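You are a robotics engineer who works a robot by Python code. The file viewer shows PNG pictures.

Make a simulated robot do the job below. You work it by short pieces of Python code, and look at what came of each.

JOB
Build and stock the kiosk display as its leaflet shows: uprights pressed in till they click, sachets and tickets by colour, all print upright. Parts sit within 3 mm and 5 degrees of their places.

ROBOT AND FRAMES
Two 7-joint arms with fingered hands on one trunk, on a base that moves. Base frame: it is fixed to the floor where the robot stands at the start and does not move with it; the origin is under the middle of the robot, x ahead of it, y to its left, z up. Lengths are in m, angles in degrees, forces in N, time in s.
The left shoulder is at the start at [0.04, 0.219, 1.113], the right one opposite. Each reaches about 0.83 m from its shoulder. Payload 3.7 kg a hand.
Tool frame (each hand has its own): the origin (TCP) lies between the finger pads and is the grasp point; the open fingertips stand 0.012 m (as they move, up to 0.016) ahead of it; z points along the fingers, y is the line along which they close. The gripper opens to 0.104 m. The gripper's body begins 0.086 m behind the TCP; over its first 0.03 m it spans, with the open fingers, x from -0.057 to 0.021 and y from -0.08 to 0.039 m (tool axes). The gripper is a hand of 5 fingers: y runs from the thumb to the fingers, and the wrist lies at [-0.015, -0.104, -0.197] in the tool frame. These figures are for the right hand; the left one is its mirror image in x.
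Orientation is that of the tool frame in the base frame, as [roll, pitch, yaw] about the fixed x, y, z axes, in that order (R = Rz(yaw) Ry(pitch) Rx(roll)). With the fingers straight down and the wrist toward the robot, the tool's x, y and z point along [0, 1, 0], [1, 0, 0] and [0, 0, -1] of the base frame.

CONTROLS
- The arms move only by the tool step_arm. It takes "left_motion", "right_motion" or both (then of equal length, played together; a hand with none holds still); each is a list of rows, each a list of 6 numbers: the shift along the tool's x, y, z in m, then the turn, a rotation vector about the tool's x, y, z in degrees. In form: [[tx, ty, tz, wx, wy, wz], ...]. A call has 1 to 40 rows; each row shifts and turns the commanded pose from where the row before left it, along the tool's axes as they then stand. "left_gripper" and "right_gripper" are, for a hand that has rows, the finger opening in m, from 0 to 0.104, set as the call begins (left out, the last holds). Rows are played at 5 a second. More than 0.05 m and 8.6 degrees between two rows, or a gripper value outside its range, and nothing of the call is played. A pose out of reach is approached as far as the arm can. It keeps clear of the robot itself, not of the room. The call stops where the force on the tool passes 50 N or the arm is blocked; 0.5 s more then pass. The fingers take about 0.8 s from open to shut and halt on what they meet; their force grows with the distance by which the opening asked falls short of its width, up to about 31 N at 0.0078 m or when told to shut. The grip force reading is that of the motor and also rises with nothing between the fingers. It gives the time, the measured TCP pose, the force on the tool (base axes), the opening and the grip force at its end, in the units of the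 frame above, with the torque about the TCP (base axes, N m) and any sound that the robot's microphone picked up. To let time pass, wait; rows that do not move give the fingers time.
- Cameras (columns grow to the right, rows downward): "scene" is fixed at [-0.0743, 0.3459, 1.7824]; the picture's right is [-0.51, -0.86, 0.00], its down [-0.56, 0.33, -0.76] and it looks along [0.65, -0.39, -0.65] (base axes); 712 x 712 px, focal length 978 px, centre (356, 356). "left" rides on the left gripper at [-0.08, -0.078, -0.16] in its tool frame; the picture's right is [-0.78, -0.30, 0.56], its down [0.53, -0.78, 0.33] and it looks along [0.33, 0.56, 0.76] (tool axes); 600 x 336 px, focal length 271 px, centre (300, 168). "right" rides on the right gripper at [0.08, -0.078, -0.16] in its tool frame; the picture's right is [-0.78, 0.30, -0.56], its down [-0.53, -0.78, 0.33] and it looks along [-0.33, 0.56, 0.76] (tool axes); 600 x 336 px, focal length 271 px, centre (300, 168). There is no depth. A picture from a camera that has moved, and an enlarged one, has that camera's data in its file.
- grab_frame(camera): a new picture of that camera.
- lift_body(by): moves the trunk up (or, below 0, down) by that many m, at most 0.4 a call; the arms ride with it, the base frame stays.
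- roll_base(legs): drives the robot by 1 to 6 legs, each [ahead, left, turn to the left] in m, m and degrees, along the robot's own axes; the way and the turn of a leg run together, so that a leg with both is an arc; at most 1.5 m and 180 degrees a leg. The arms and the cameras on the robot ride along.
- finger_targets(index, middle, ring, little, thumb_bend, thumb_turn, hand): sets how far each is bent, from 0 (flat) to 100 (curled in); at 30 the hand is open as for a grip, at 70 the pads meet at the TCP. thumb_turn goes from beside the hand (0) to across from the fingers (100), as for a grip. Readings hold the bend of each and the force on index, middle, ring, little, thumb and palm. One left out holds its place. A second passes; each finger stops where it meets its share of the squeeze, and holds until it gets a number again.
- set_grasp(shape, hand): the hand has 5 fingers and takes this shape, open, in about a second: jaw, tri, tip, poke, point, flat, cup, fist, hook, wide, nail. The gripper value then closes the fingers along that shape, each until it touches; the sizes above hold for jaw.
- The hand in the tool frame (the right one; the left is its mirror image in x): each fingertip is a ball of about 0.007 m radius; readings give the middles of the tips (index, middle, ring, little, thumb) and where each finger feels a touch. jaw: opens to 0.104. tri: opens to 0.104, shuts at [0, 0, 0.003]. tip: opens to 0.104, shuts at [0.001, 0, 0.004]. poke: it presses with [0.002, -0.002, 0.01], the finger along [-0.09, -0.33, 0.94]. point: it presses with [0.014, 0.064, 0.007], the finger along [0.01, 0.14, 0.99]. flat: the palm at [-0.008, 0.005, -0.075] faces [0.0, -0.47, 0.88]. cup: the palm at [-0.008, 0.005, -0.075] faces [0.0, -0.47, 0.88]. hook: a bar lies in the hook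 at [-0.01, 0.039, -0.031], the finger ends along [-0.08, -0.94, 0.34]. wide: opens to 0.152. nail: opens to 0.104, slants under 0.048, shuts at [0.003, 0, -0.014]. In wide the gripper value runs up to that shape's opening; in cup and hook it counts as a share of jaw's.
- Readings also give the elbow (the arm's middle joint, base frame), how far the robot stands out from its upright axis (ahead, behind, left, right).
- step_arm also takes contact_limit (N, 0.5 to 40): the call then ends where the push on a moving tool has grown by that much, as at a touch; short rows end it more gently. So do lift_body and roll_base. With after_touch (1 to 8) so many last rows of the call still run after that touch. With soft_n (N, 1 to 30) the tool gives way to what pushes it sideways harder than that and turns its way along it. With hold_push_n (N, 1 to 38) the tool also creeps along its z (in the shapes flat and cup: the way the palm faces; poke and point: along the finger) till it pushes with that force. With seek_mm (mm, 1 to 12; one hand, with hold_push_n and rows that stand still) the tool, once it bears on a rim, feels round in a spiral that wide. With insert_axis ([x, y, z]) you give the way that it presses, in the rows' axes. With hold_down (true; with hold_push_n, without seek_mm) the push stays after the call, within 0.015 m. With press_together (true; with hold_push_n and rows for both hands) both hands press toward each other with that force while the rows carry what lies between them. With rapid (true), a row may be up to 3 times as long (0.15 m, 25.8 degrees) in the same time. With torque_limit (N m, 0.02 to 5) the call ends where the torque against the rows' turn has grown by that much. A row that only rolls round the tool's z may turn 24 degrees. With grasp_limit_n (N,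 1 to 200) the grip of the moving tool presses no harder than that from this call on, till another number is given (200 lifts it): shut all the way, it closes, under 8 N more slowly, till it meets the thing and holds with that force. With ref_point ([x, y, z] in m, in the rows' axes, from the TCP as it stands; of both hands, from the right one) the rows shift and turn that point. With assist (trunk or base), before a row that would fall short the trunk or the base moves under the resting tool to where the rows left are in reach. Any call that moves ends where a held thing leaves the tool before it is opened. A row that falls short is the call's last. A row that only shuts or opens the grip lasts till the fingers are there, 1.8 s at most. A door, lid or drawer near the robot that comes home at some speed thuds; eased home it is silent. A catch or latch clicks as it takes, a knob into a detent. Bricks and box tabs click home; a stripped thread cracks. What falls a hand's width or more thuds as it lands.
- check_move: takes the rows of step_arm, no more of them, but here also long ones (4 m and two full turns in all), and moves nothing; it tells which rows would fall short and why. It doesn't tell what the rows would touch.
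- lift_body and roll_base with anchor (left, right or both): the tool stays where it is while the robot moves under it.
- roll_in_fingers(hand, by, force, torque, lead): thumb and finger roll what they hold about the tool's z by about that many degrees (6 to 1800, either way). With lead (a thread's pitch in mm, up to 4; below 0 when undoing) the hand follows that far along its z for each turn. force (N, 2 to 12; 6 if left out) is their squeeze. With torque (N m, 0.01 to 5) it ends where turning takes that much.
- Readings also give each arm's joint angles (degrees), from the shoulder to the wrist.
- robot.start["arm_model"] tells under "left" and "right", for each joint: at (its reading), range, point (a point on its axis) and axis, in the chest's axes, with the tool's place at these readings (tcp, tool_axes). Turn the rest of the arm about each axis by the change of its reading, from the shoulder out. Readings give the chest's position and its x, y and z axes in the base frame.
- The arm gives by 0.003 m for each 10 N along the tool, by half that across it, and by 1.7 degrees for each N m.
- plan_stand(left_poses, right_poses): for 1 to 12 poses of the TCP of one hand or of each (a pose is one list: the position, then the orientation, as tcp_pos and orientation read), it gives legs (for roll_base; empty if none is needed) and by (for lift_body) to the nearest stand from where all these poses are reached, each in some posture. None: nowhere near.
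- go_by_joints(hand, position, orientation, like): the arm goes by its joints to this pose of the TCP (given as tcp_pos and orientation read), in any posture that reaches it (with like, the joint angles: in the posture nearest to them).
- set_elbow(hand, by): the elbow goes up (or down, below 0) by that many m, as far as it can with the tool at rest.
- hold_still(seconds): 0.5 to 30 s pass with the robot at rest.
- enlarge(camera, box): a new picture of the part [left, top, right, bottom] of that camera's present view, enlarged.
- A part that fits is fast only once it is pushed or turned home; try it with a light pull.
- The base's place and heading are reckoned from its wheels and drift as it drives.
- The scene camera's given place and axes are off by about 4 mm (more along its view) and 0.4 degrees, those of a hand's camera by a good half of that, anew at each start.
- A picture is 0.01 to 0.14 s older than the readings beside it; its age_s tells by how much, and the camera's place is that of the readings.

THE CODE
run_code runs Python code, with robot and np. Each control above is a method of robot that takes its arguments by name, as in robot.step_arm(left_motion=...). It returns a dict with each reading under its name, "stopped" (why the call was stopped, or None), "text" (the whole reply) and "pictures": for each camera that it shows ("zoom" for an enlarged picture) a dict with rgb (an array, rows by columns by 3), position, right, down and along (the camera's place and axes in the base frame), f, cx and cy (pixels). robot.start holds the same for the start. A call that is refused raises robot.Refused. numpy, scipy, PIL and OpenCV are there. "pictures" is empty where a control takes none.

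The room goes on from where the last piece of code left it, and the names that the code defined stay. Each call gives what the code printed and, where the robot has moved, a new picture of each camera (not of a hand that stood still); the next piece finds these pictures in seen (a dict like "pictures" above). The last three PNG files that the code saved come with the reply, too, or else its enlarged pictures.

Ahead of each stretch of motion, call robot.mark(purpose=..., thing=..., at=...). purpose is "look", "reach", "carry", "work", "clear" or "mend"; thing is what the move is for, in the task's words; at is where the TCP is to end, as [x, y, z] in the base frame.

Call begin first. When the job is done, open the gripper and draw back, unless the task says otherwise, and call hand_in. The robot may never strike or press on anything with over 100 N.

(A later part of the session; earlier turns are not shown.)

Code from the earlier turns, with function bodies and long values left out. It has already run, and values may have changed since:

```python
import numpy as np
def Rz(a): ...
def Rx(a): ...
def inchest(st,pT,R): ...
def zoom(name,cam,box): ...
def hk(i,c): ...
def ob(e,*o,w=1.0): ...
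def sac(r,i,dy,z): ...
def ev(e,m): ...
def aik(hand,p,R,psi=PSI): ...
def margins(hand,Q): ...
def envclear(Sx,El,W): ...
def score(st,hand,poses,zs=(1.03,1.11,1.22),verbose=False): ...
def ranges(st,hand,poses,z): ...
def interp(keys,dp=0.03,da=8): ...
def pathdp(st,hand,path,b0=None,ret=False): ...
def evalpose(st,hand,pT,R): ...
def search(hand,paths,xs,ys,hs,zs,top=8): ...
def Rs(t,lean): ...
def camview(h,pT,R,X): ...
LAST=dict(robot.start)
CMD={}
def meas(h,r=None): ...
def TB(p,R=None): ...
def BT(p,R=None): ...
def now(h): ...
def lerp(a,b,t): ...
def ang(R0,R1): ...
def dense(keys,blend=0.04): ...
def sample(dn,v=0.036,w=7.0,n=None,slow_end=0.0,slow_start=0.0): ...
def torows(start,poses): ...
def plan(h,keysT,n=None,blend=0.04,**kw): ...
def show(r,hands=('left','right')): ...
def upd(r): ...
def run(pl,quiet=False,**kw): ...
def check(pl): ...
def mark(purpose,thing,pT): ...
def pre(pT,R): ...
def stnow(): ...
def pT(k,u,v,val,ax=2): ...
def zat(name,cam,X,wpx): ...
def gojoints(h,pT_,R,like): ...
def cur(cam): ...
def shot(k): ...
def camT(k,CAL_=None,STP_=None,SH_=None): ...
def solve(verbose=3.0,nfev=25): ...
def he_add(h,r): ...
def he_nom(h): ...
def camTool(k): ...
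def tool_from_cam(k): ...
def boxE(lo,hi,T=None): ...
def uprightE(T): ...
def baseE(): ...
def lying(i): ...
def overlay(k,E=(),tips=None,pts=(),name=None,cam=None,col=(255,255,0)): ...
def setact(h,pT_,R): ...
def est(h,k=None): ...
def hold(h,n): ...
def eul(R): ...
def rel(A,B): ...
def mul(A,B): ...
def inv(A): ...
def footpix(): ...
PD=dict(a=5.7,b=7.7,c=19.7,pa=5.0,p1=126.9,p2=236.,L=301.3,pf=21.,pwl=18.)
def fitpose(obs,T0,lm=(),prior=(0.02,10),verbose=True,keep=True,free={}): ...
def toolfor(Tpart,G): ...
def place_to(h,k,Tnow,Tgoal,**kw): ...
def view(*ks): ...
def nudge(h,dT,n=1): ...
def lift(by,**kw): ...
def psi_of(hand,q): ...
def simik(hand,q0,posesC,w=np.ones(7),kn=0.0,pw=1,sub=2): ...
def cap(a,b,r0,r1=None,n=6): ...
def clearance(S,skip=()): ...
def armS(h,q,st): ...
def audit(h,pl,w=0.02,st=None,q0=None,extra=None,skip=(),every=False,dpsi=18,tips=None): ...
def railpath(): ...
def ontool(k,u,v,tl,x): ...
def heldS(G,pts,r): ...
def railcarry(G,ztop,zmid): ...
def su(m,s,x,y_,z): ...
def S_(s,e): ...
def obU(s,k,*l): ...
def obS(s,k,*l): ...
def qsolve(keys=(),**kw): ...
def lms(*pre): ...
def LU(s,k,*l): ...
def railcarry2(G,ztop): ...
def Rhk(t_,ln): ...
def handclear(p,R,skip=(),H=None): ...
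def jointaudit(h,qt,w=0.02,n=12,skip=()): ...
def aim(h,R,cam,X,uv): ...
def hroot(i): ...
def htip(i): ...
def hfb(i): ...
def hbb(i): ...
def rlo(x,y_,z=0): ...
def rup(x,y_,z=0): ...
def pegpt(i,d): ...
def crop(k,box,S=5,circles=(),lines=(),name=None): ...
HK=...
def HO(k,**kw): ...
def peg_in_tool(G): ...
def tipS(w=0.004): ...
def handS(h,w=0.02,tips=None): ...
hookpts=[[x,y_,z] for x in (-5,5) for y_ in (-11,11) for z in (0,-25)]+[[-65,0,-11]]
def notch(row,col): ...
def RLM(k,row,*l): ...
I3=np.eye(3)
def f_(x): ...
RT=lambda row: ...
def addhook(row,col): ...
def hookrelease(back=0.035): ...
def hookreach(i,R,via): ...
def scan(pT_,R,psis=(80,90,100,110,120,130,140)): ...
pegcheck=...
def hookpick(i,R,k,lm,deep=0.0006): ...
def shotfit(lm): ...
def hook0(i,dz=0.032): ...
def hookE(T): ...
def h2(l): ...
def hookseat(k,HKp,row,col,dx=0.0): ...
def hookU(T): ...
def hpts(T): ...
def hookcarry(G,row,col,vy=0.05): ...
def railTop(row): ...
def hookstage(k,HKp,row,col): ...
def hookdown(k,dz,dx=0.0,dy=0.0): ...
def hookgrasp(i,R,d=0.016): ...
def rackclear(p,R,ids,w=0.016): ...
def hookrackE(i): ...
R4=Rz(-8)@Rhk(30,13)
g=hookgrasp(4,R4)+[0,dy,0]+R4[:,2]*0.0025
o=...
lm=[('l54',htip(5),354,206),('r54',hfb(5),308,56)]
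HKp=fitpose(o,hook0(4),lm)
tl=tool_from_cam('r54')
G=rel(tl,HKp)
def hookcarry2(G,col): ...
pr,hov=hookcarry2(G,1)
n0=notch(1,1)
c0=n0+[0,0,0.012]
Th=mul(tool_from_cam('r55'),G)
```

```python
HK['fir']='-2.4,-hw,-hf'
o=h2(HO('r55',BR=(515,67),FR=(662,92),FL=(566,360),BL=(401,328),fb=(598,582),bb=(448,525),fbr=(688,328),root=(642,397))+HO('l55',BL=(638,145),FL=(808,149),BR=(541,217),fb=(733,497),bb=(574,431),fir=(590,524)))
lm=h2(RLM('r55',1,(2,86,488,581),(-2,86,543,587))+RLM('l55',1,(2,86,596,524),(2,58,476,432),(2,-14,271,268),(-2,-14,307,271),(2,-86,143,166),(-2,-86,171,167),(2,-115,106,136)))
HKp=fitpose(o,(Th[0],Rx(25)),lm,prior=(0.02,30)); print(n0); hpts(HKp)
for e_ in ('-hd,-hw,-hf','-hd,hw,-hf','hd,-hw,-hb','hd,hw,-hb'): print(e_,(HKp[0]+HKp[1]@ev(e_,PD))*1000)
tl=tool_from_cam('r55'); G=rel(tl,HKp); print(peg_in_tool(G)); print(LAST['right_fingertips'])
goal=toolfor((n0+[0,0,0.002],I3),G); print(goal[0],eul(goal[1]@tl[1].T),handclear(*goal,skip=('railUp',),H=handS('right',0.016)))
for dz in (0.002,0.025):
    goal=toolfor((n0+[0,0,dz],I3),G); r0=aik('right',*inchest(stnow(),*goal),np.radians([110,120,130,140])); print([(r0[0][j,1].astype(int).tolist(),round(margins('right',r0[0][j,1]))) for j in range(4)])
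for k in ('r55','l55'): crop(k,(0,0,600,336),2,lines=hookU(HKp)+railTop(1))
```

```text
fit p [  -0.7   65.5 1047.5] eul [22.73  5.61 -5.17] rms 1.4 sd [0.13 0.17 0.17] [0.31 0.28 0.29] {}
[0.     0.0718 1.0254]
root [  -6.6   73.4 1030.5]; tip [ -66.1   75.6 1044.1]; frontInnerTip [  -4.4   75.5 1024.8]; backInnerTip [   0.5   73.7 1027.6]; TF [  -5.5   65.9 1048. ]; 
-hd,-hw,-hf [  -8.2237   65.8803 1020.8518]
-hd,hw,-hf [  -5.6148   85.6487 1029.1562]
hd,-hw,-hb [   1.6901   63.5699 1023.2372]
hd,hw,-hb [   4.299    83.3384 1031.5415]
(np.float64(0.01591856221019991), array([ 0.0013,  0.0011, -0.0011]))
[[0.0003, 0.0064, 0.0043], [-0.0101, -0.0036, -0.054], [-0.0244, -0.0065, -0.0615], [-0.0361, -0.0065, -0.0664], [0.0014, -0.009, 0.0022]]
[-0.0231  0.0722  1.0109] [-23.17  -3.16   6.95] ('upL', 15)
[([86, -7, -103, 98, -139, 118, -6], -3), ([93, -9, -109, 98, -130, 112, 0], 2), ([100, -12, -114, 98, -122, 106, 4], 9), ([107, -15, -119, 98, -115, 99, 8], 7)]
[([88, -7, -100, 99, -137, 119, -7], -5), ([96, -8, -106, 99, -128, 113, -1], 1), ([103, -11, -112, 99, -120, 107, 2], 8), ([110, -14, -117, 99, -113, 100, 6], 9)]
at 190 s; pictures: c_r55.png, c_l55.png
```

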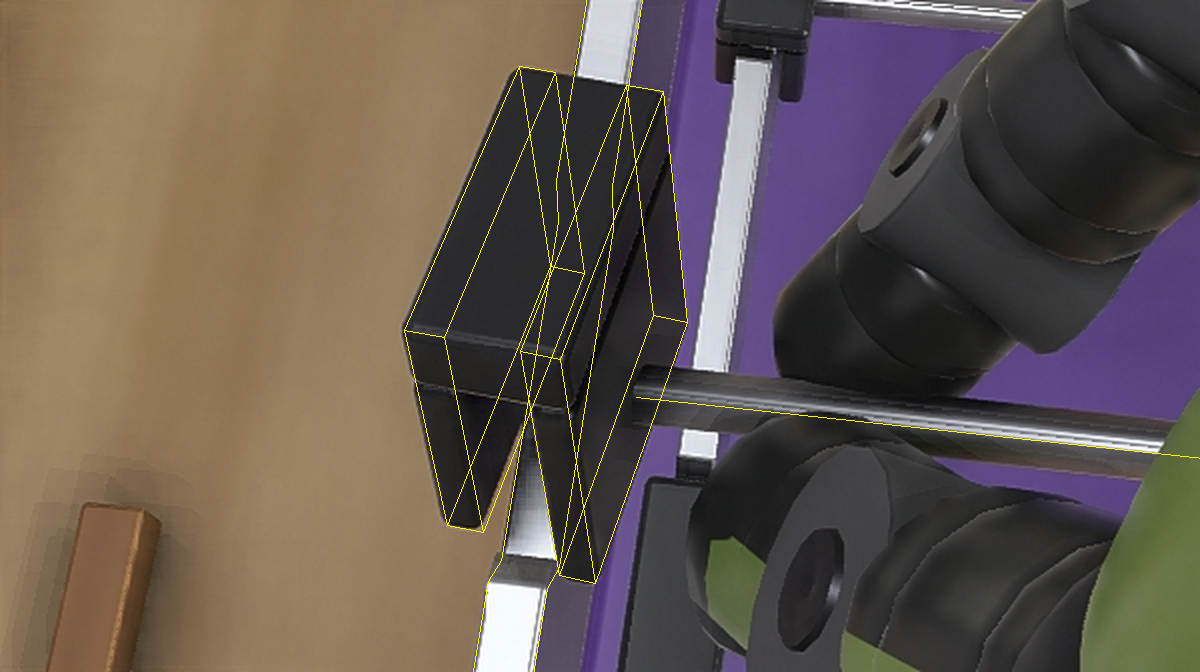

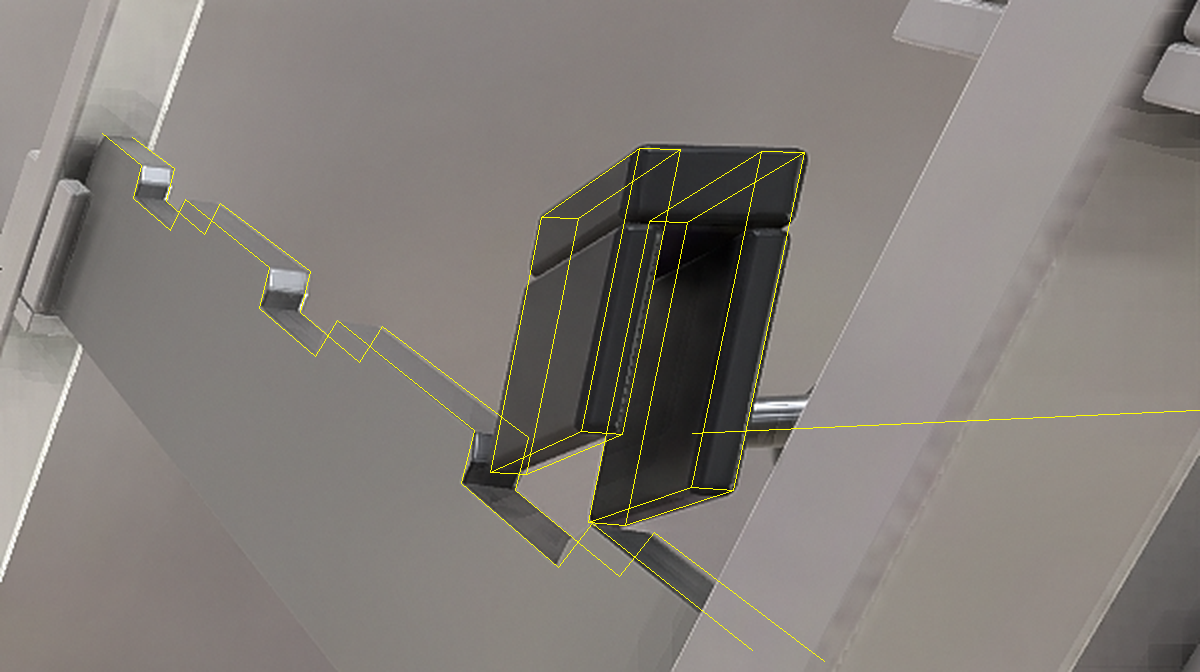

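```python
def hookstage2(k,HKp,row,col,roll):
    tl=tool_from_cam(k); setact('right',*tl); G=rel(tl,HKp); n0=notch(row,col); R=Rx(roll)
    ex=10.8*abs(np.sin(np.radians(roll)))-21.4*(1-np.cos(np.radians(roll))); y0=-5*np.sin(np.radians(roll))
    keys=[(-0.6,22.5),(-0.5,20.8),(0.0,19.0),(0.4,18.3)]
    pl=[TB(*toolfor((n0+np.array([x,y0,z+ex])/1000,R),G)) for x,z in keys]
    n=max(2,int(np.ceil(ang(CMD['right'][1],pl[0][1])/4.5)))
    return [lerp(CMD['right'],pl[0],f) for f in np.linspace(0,1,n+1)[1:-1]]+pl,G
pl,G=hookstage2('r55',HKp,1,1,10.0)
audit('right',pl,w=0.002,skip=('railUp',),dpsi=10)
if check({'right':pl}):
    mark('carry','hook 4',BT(pl[-1][0])+[0,0,-0.016])
    r=run({'right':pl},contact_limit=3.5)
    zat('r56','right',n0+[-0.005,0,0.006],110); zat('l56','left',n0+[0,0,0.006],130)
    Th=mul(tool_from_cam('r56'),G); print(Th[0],eul(Th[1]))
    for k in ('r56','l56'): crop(k,(0,0,600,336),2)
```

```text
audit: joint margin (15, 3) end q [ 104   -6 -110  102 -117   99    5] psi 129 {'hand/upL': (18, 6), 'hand/hk0+1': (103, 6), 'hand/railLo': (104, 6), 'hand/pg0+1': (111, 6), 'arm/upL': (114, 6), 'hand/hk0+0': (116, 6)}
{'right': 7} every row is in reach
t 192.2 stopped: None
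right T [ -22.3   74.2 1029.6] err [0.5 0.  0.5] [ 0.07 -0.29 -0.5 ] F [-0.1  0.   0.2] w 0.0014 g 2.9 ff [2.8, 0.0, 0.1, 0.1, 2.7, 0.0]
   q [94.3, -4.2, -101.4, 102.6, -127.6, 110.1, -0.3] elbow [-0.246 -0.083  1.241]
right_touch [[0.0019, -0.0005, 0.0027], None, None, None, [0.0022, -0.0031, 0.0018]]
[-0.0003  0.0703  1.0456] [10.03 -0.24 -0.4 ]
at 192 s; pictures: scene, right, c_r56.png, c_l56.png
```

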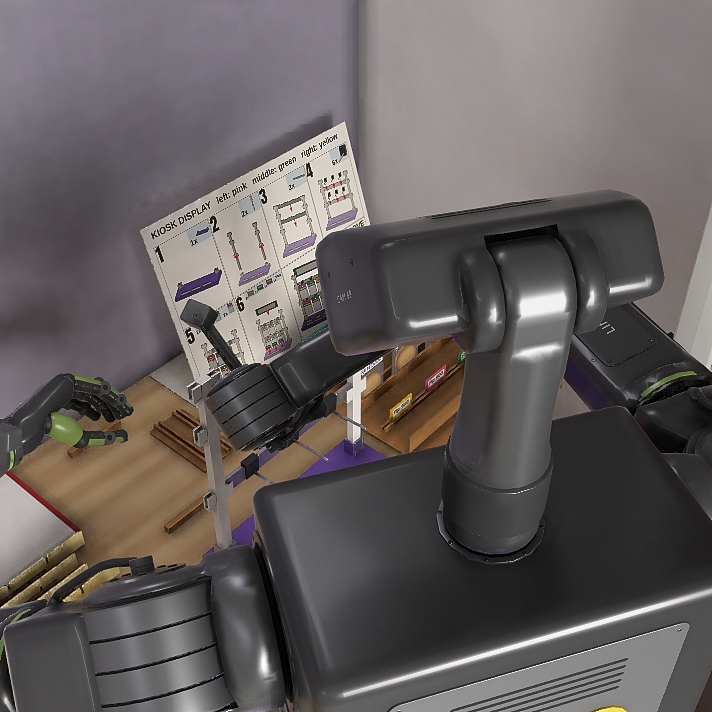

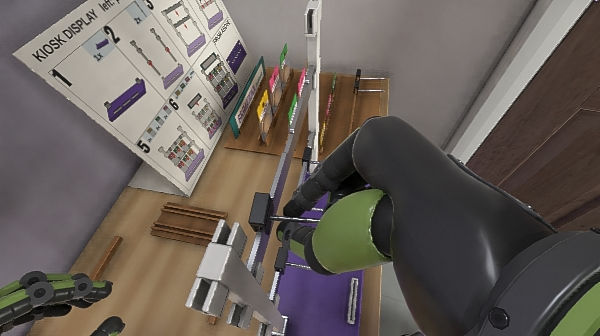

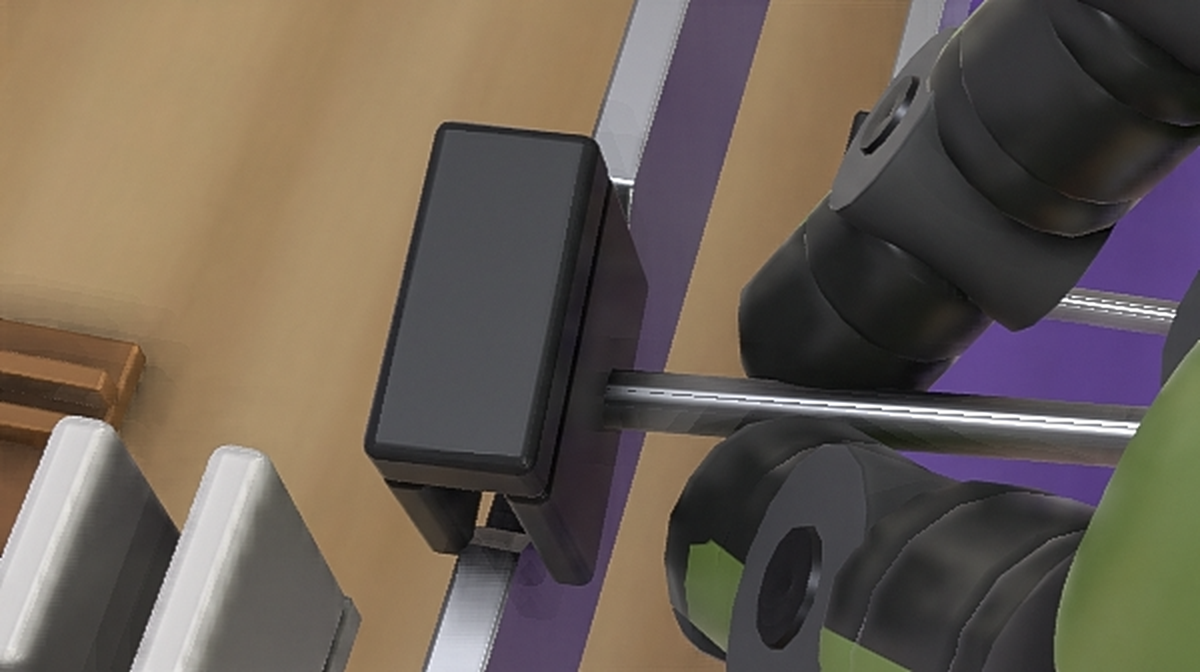

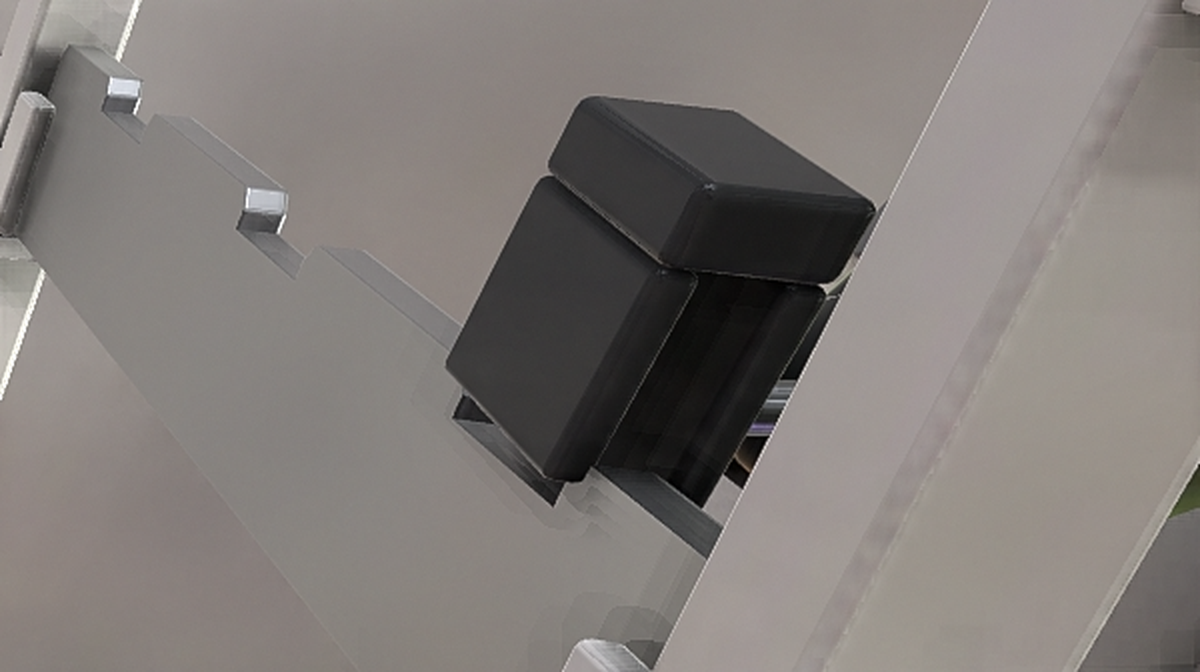

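```python
o=h2(HO('r56',BR=(440,121),FR=(599,137),FL=(531,472),BL=(362,452),fb=(588,588),bb=(435,552),fbr=(648,281),root=(610,399))+HO('l56',BR=(585,96),FR=(733,111),FL=(878,206),BL=(706,183),bbr=(444,366),bb=(545,481)))
lm=h2(RLM('r56',1,(2,86,461,546),(-2,86,518,553),(-2,58,636,181))+RLM('l56',1,(2,86,592,467),(2,-14,246,187),(-2,-14,286,191),(2,-86,110,77),(-2,-86,141,80),(2,-115,69,45),(2,14,318,246)))
HKp=fitpose(o,(Th[0],I3),lm,prior=(0.02,30)); print(n0); hpts(HKp)
def plates(T):
    for e_ in ('-2.4,-hw,-hf','-2.4,hw,-hf','2.4,-hw,-hb','2.4,hw,-hb'): print(e_,((T[0]+T[1]@ev(e_,PD))*1000).round(1),end=' | ')
    print()
plates(HKp); print(LAST['right_fingertips'])
for k in ('r56','l56'): crop(k,(0,0,600,336),2,lines=hookU(HKp)+railTop(1))
```

```text
fit p [  -0.5   77.5 1046.4] eul [-6.22 -0.66  3.93] rms 1.0 sd [0.12 0.16 0.16] [0.27 0.29 0.28] {}
[0.     0.0718 1.0254]
root [  -5.    75.1 1027.4]; tip [ -65.5   71.8 1035. ]; frontInnerTip [  -2.4   74.6 1021.5]; backInnerTip [   2.3   75.3 1025.1]; TF [  -5.4   77.1 1046.3]; 
-2.4,-hw,-hf [  -1.7   63.9 1022.6] | -2.4,hw,-hf [  -3.1   85.3 1020.3] | 2.4,-hw,-hb [   3.1   64.6 1026.3] | 2.4,hw,-hb [   1.6   86.1 1024. ] | 
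[[0.0021, 0.0048, 0.0033], [-0.0094, -0.0046, -0.0523], [-0.0252, -0.006, -0.0614], [-0.0358, -0.007, -0.0656], [-0.0002, -0.0098, 0.0031]]
at 192 s; pictures: c_r56.png, c_l56.png
```

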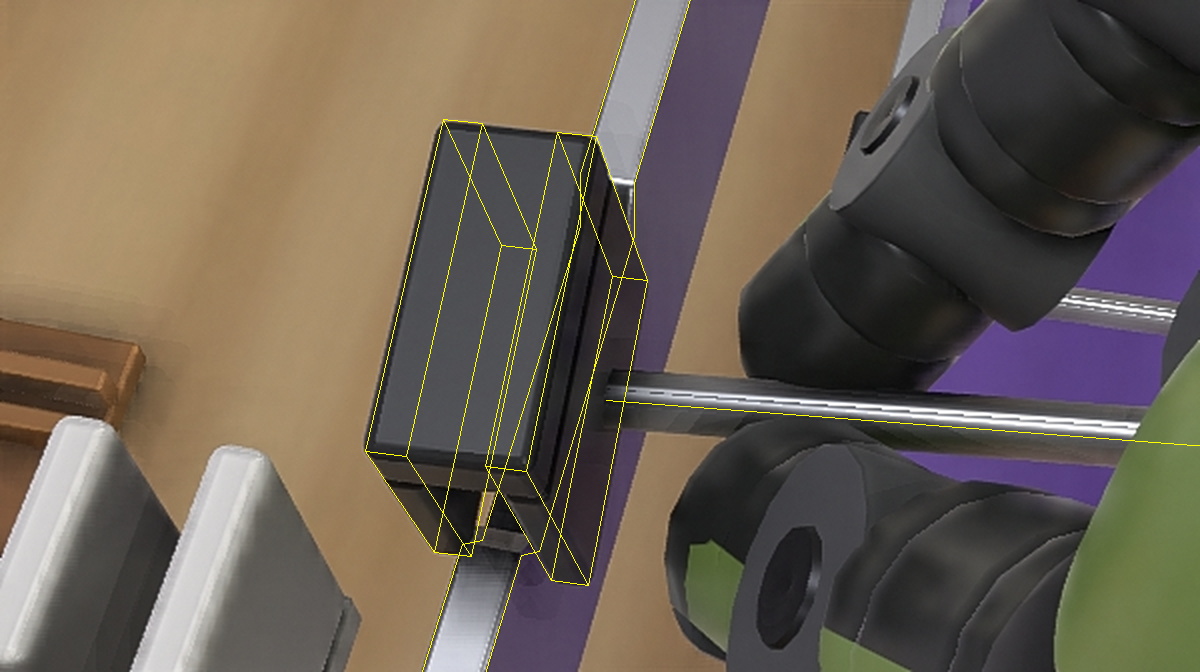

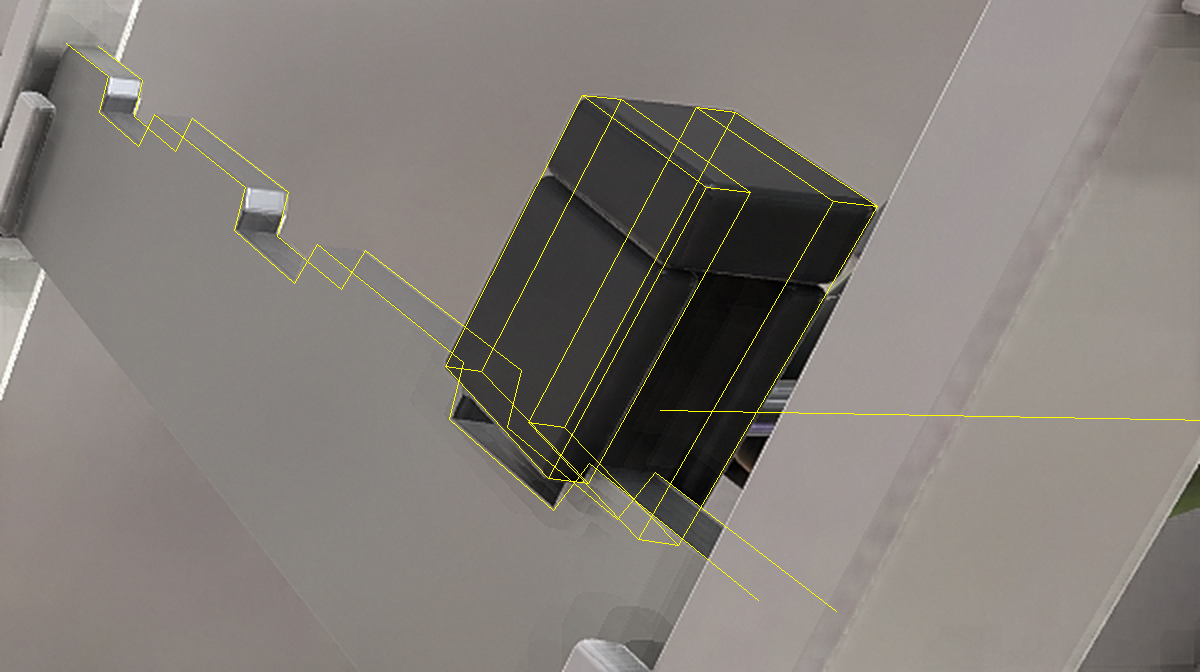

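```python
tl=tool_from_cam('r56'); setact('right',*tl); G=rel(tl,HKp)
pl=[TB(*toolfor((n0+np.array(d)/1000,Rz(yw)@Rx(ro)),G)) for d,yw,ro in [((-0.4,4.0,21.0),2.2,-5),((-0.2,1.8,20.6),0.6,-3.5),((0.1,0.4,19.5),0,-2),((0.3,0.2,17.8),0,-2)]]
mark('carry','hook 4',BT(pl[-1][0])+[0,0,-0.016])
r=run({'right':pl},contact_limit=3.5)
zat('r57','right',n0+[-0.005,0,0.006],110); zat('l57','left',n0+[0,0,0.006],130)
Th=mul(tool_from_cam('r57'),G); print(Th[0],eul(Th[1])); print(LAST['right_fingertips'])
for k in ('r57','l57'): crop(k,(0,0,600,336),2)
```

```text
t 193.2 stopped: None
right T [ -21.7   71.7 1025.1] err [ 0.5  0.7 -0.6] [-0.12  0.26  0.37] F [ 0.3  0.1 -0.7] w 0.0014 g 2.9 ff [2.9, 0.0, 0.0, 0.0, 2.7, 0.1]
   q [92.9, -3.4, -99.3, 100.7, -125.2, 109.7, 1.0] elbow [-0.248 -0.086  1.233]
right_touch [[0.0018, -0.0002, 0.0033], None, None, None, [0.0017, -0.0034, 0.0022]]
[0.0005 0.0738 1.0423] [-2.17  0.28  0.5 ]
[[0.0021, 0.0048, 0.0033], [-0.0094, -0.0046, -0.0523], [-0.0252, -0.006, -0.0614], [-0.0358, -0.007, -0.0656], [-0.0002, -0.0098, 0.0031]]
at 193 s; pictures: scene, right, c_r57.png, c_l57.png
```

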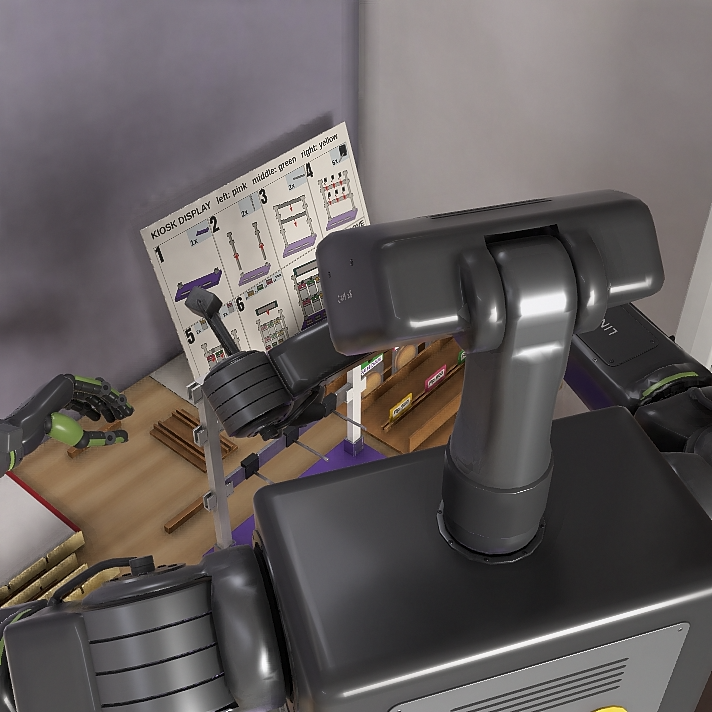

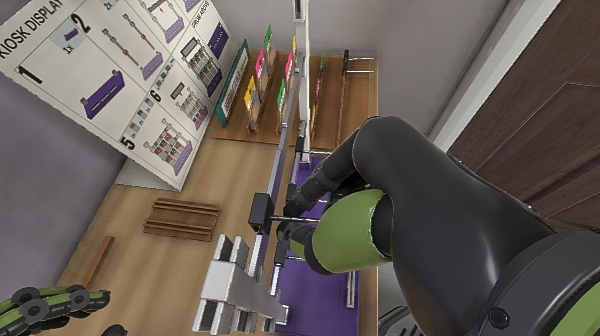

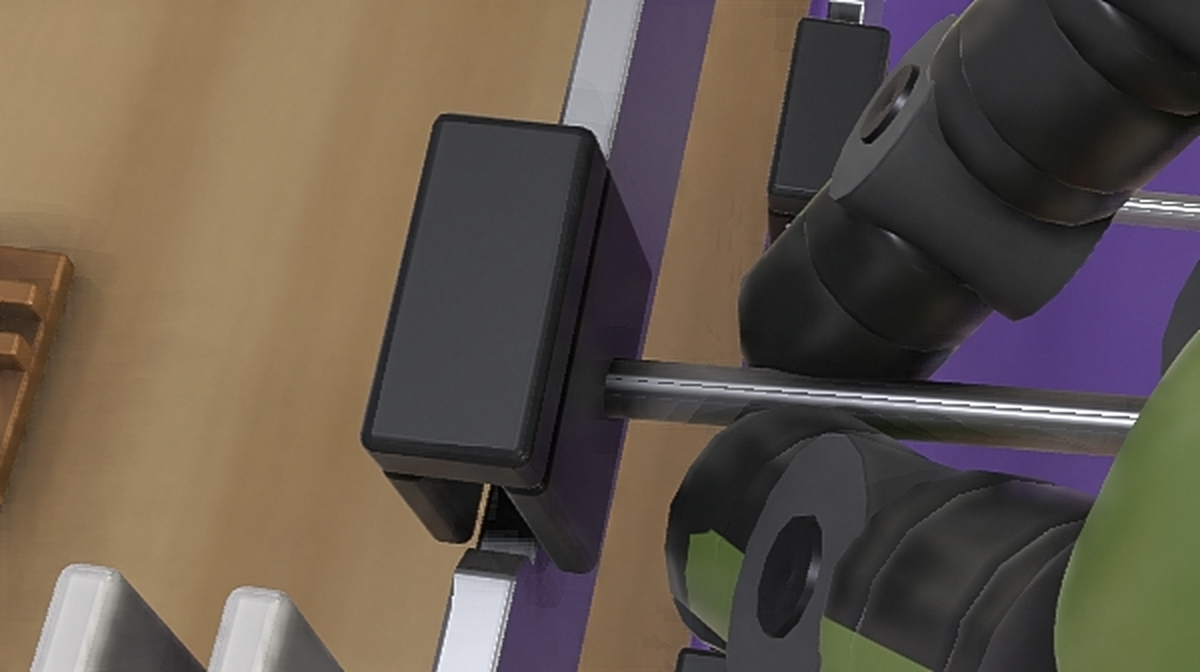

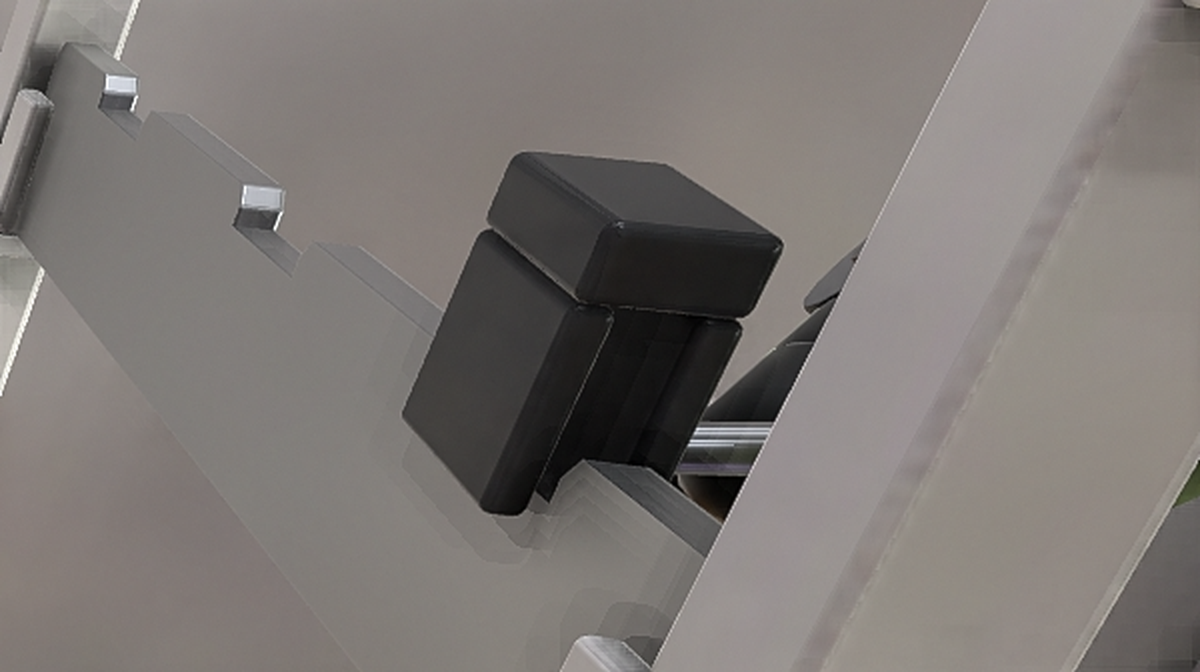

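```python
o=h2(HO('r57',BR=(436,113),FR=(592,127),FL=(527,463),BL=(359,443),fb=(592,575),bb=(437,540),fbr=(652,270))+HO('l57',BR=(520,151),FR=(668,165),FL=(786,241),BL=(615,219),bbr=(401,413),bb=(480,511)))
lm=h2(RLM('r57',1,(2,86,455,571),(-2,86,516,578))+RLM('l57',1,(2,86,584,460),(-2,86,648,467),(2,-14,243,183),(-2,-14,282,187),(2,-86,106,74),(-2,-86,137,77),(2,14,315,241)))
HKp=fitpose(o,(Th[0],I3),lm,prior=(0.02,30)); plates(HKp)
def downby(HKp,n0):
    b=(HKp[0]+HKp[1]@np.array([0,0,-0.005])-n0)*1000; return dict(dz=float(HKp[0][2]-n0[2])*1000-2.1,dx=float(np.clip(0.15-b[0],-0.5,0.5)),dy=float(-b[1]))
d_=downby(HKp,n0); print(d_)
if abs(d_['dy'])<2.5 and abs(eul(HKp[1])[0])<6:
    pl=hookdown('r57',**d_)
    r=run({'right':pl},contact_limit=3.5)
    zat('r58','right',n0+[-0.008,0,-0.004],100); zat('l58','left',n0+[0,0,-0.004],130)
```

```text
fit p [   0.6   72.8 1041.9] eul [-2.9   0.99  0.21] rms 1.0 sd [0.11 0.17 0.14] [0.28 0.3  0.29] {}
-2.4,-hw,-hf [  -2.2   60.7 1017.5] | -2.4,hw,-hf [  -2.3   82.3 1016.4] | 2.4,-hw,-hb [   2.7   60.9 1021. ] | 2.4,hw,-hb [   2.6   82.5 1019.9] | 
{'dz': 14.429042683173234, 'dx': -0.38319689575751803, 'dy': -0.7064814213478265}
t 194.6 stopped: None
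right T [ -23.6   70.4 1011.4] err [-1.  -0.4  0.9] [ 0.02 -0.05 -0.13] F [ 0.1  0.7 -0.1] w 0.0014 g 3.3 ff [2.8, 0.0, 0.0, 0.0, 2.7, 0.1]
   q [90.4, -3.5, -99.5, 100.4, -127.8, 110.2, 0.9] elbow [-0.249 -0.087  1.22 ]
right_touch [[0.0021, -0.0001, 0.0026], None, None, None, [0.0018, -0.0033, 0.0025]]
at 195 s; pictures: scene, right, 545_zoom.png, 547_zoom.png
```

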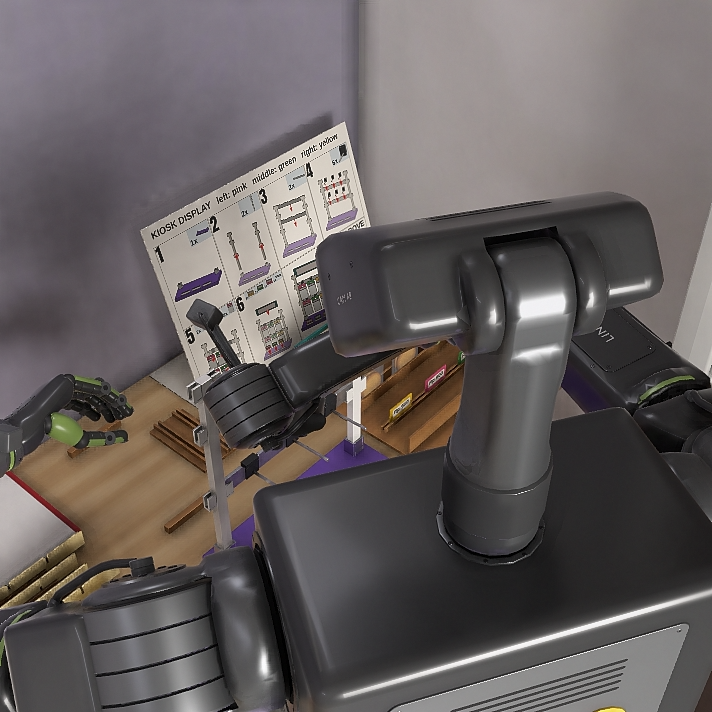

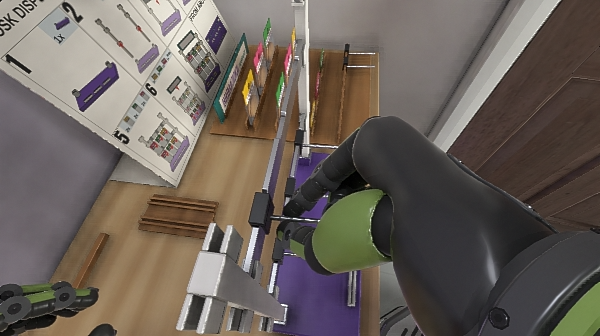

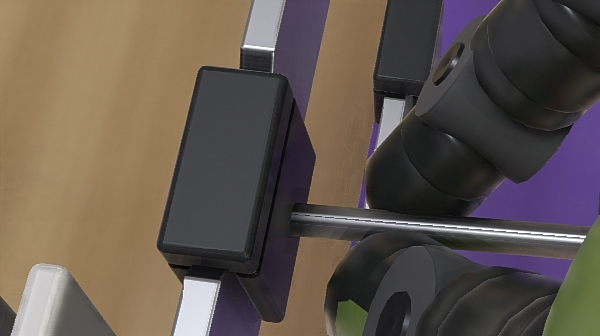

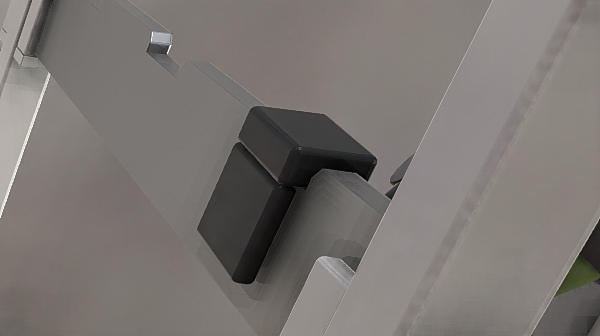

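```python
addhook(1,1)
R5=Rz(-9)@Rhk(28,7)
setact('right',*lerp(now('right'),tool_from_cam('r58'),0.7))
pr,e=hookrelease(); audit('right',pr,w=0.016,skip=('pg1+1',),dpsi=10)
keep=CMD['right']; CMD['right']=pr[-1]
p2,g=hookreach(5,R5,[(np.array([-0.065,0.02,1.035]),lerp((e[0],e[1]),(e[0],R5),0.3)[1],0.03),(np.array([-0.07,-0.33,0.86]),R5,0.06)])
CMD['right']=keep
audit('right',pr+p2,w=0.016,skip=('rack','pg1+1'),dpsi=10); ok=check({'right':pr+p2}); print(rackclear(g,R5,(5,6)))
```

```text
audit: joint margin (2, 5) end q [  94   -1  -98  106 -122  112    4] psi 112 {'hand/hk1+1': (8, 0), 'hand/railUp': (10, 0), 'hand/upL': (15, 0), 'hand/hk0+1': (84, 0), 'hand/railLo': (85, 0), 'hand/pg0+1': (92, 0)}
audit: joint margin (2, 5) end q [  75   35 -115   58 -133   41  -43] psi 113 {'hand/hk1+1': (8, 0), 'hand/railUp': (10, 0), 'hand/upL': (15, 0), 'hand/table': (23, 23), 'arm/door': (36, 17), 'hand/upR': (48, 15)}
{'right': 24} every row is in reach
{'peg5': np.float64(4.9), 'clip5': np.float64(7.4), 'peg6': np.float64(14.5), 'clip6': np.float64(17.9), 'low': np.float64(776.8)}
at 195 s; pictures: scene
```

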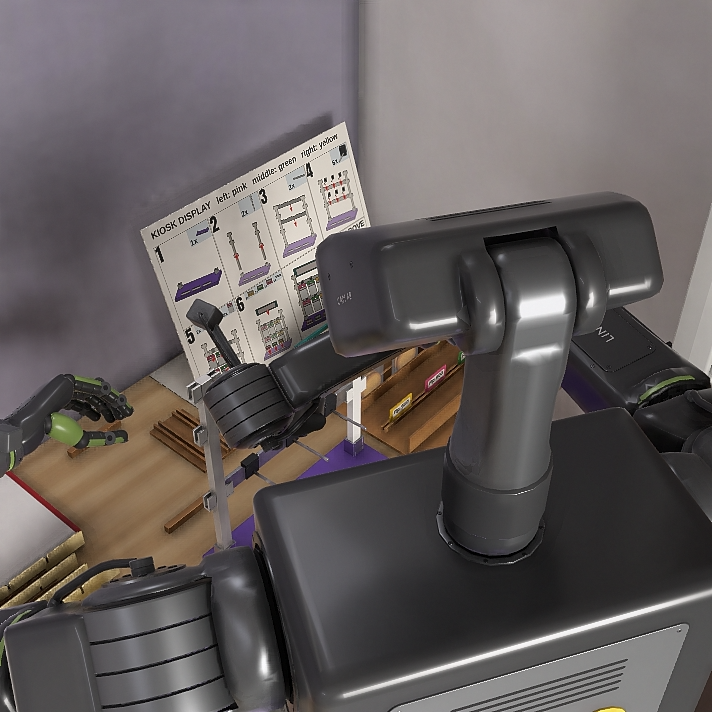

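```python
mark('clear','hook 4',e[0])
r=run({'right':pr},right_gripper=0.016,quiet=True); print(r['stopped'])
zat('l59','left',n0+[0,0,-0.004],130)
if not r['stopped']:
    mark('reach','hook 5',g)
    r=run({'right':p2+[p2[-1]]})
    zat('r60','right',g+[0.008,0,0],110); zat('r60b','right',hook0(6,0)[0]+[-0.025,0,-0.01],130)
    pegcheck('r60',5); crop('r60b',(0,0,600,336),2,lines=hookrackE(6)); view('l59')
```

```text
None
t 200.7 stopped: None
right T [ -79.3 -385.1  798.2] err [-0.9 -2.  -1.4] [ 0.32 -0.1  -0.17] F [-0.1 -1.3 -0.1] w 0.0152 g 0.2 ff [0.1, 0.0, 0.0, 0.0, 0.0, 0.0]
   q [75.4, 35.3, -116.4, 59.0, -133.5, 41.3, -41.6] elbow [-0.407 -0.23   1.148]
at 201 s; pictures: scene, right, c_r60.png, c_r60b.png, v_l59.png
```

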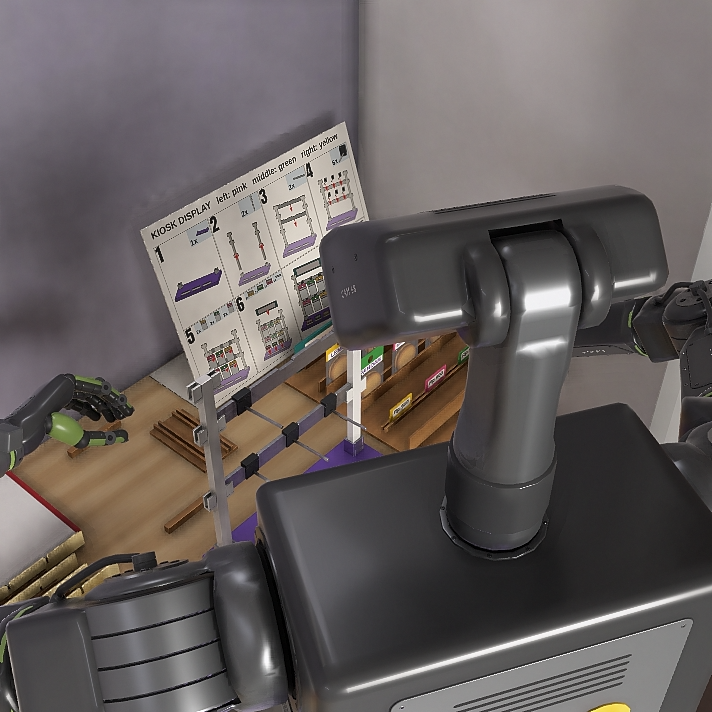

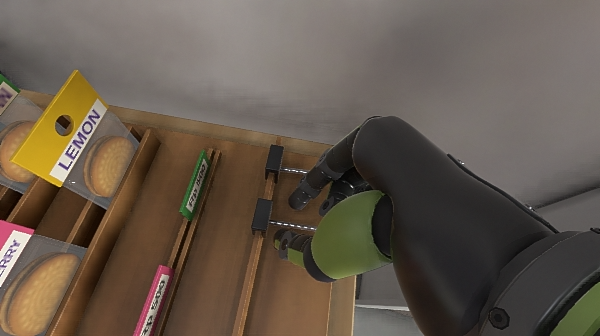

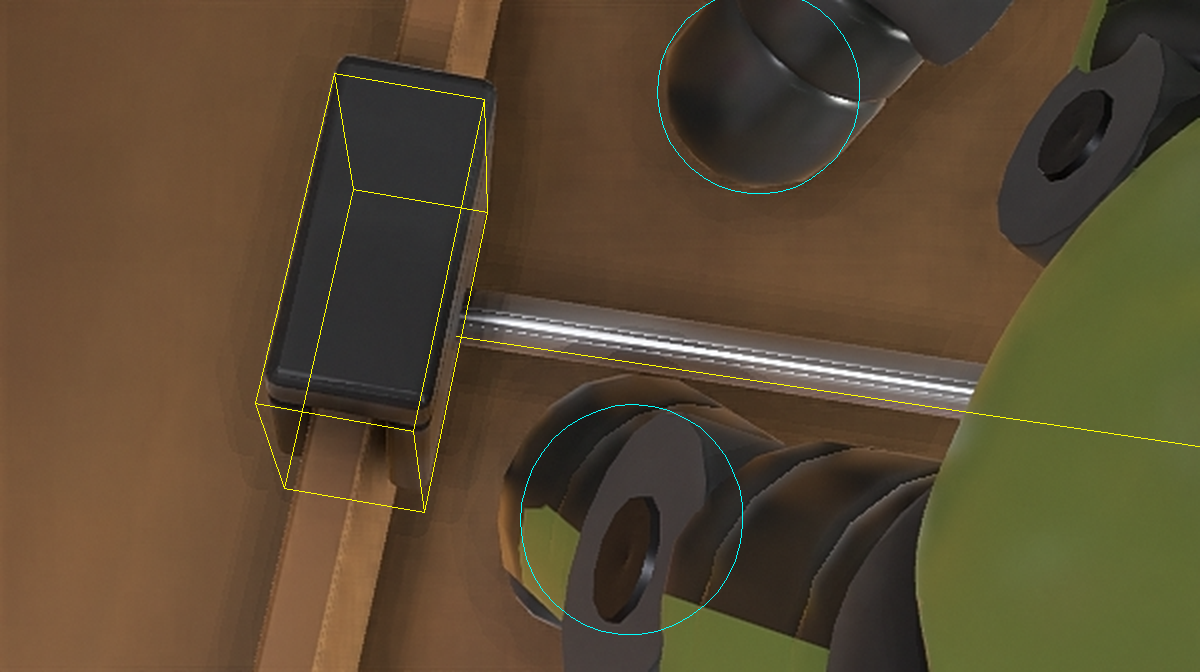

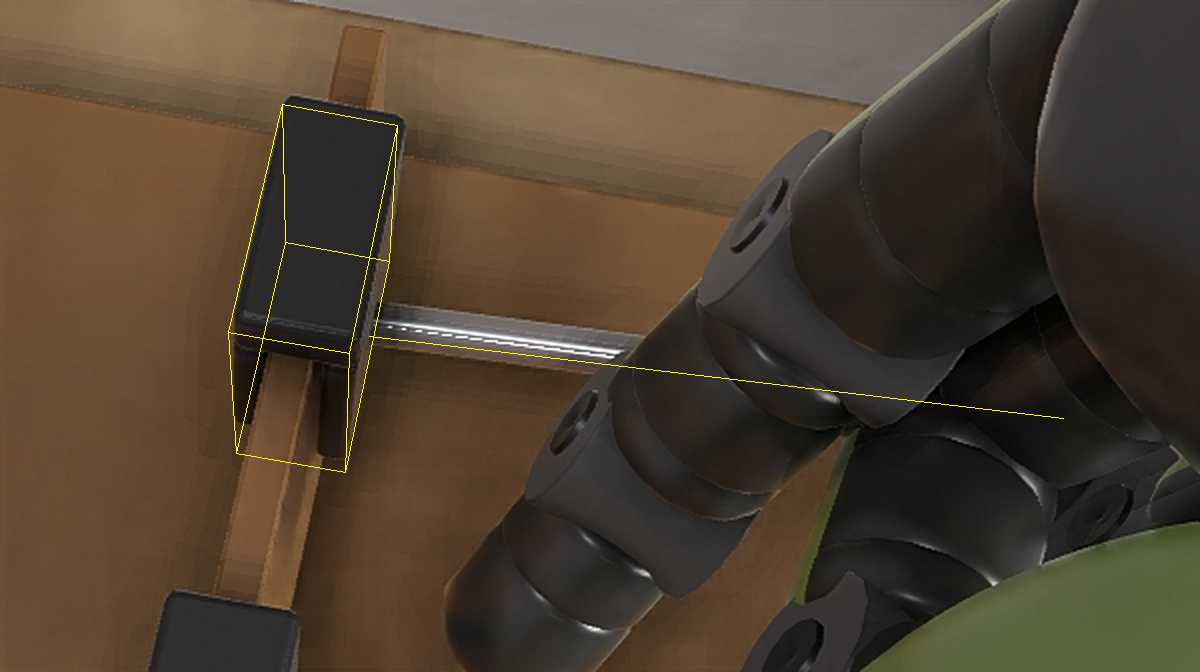

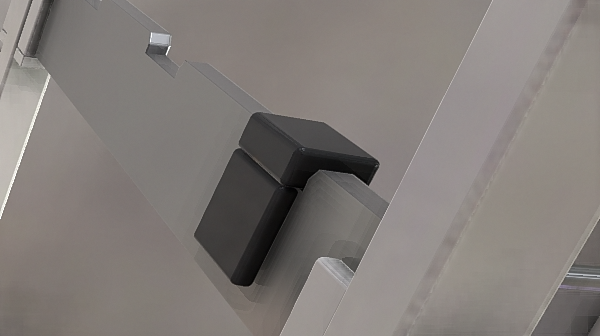

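```python
def hookpick(i,R,k,lm,deep=0.0024,lim=4.0):
    shotfit(lm); tl=tool_from_cam(k); print('cam',tl[0]*1000,'read',now('right')[0]*1000)
    setact('right',*lerp(now('right'),tl,0.8)); g=hookgrasp(i,R)+R[:,2]*deep
    mark('reach','hook %d'%i,g)
    r=run({'right':plan('right',[(g,R)],v=0.006)},contact_limit=3.5,quiet=True)
    if r['stopped']: show(r,['right']); return None
    r=run({'right':hold('right',5)},right_gripper=0.0,grasp_limit_n=lim); print(LAST['right_fingertips'][::4])
    return g
lm=h2([('r60',hk(5,'BR'),340,54),('r60',hk(5,'FR'),496,80),('r60',hk(5,'FL'),427,408),('r60',hk(5,'BL'),265,381),('r60',hroot(5),465,318),('r60',hfb(5),429,492),
 ('r60b',hk(6,'BR'),286,95),('r60b',hk(6,'FR'),406,116),('r60b',hk(6,'FL'),357,339),('r60b',hk(6,'BL'),235,319),('r60b',hroot(6),377,324),('r60b',hfb(6),347,460)])
g=hookpick(5,R5,'r60',lm)
if g is not None and LAST['right_finger forces'][0]>2.5 and LAST['right_touch'][0][2]<0.0046:
    mark('carry','hook 5',notch(1,0)+[-0.022,0,-0.01])
    pr=plan('right',[(g+[0,0,0.033],R5)],v=0.008)
    r=run({'right':pr+[pr[-1]]}); print(LAST['right_fingertips'][::4])
zoom('r61','right',[225,178,335,240]); zat('l61','left',g+[-0.01,0,0.032],80)
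```

```text
shotfit rms 0.9 {'right': ([-0.3, 1.1, -1.0], [-0.01, -0.05, 0.06])}
cam [ -78.3279 -383.9138  797.2217] read [ -79.2528 -385.1395  798.2   ]
t 203.4 stopped: None
right T [ -77.6 -382.8  786.6] err [-0.4  0.2  0.1] [ 0.22 -0.18 -0.21] F [-0.2 -0.3  0.8] w 0.0 g 4.7 ff [4.8, 0.1, 0.1, 0.1, 4.8, 0.1]
   q [74.0, 34.0, -116.3, 56.7, -133.8, 40.3, -41.3] elbow [-0.402 -0.229  1.139]
right_touch [[0.0009, 0.002, 0.0043], None, None, None, [0.0008, -0.0016, 0.0039]]
[[0.0015, 0.0077, 0.0046], [-0.0001, -0.0067, 0.0039]]
t 204.9 stopped: None
right T [ -79.4 -383.4  820.6] err [-2.2 -0.3  1.1] [ 0.22 -0.18 -0.31] F [ 0.5  0.6 -0.6] w 0.0 g 4.3 ff [4.8, 0.1, 0.0, 0.0, 4.7, 0.0]
   q [78.1, 37.2, -115.8, 63.1, -132.9, 44.0, -42.4] elbow [-0.415 -0.238  1.162]
right_touch [[0.0016, 0.0011, 0.0038], None, None, None, [0.0007, -0.0018, 0.004]]
[[0.0015, 0.0077, 0.0046], [0.0013, -0.0074, 0.0035]]
at 205 s; pictures: scene, right, 563_zoom.png, 565_zoom.png
```

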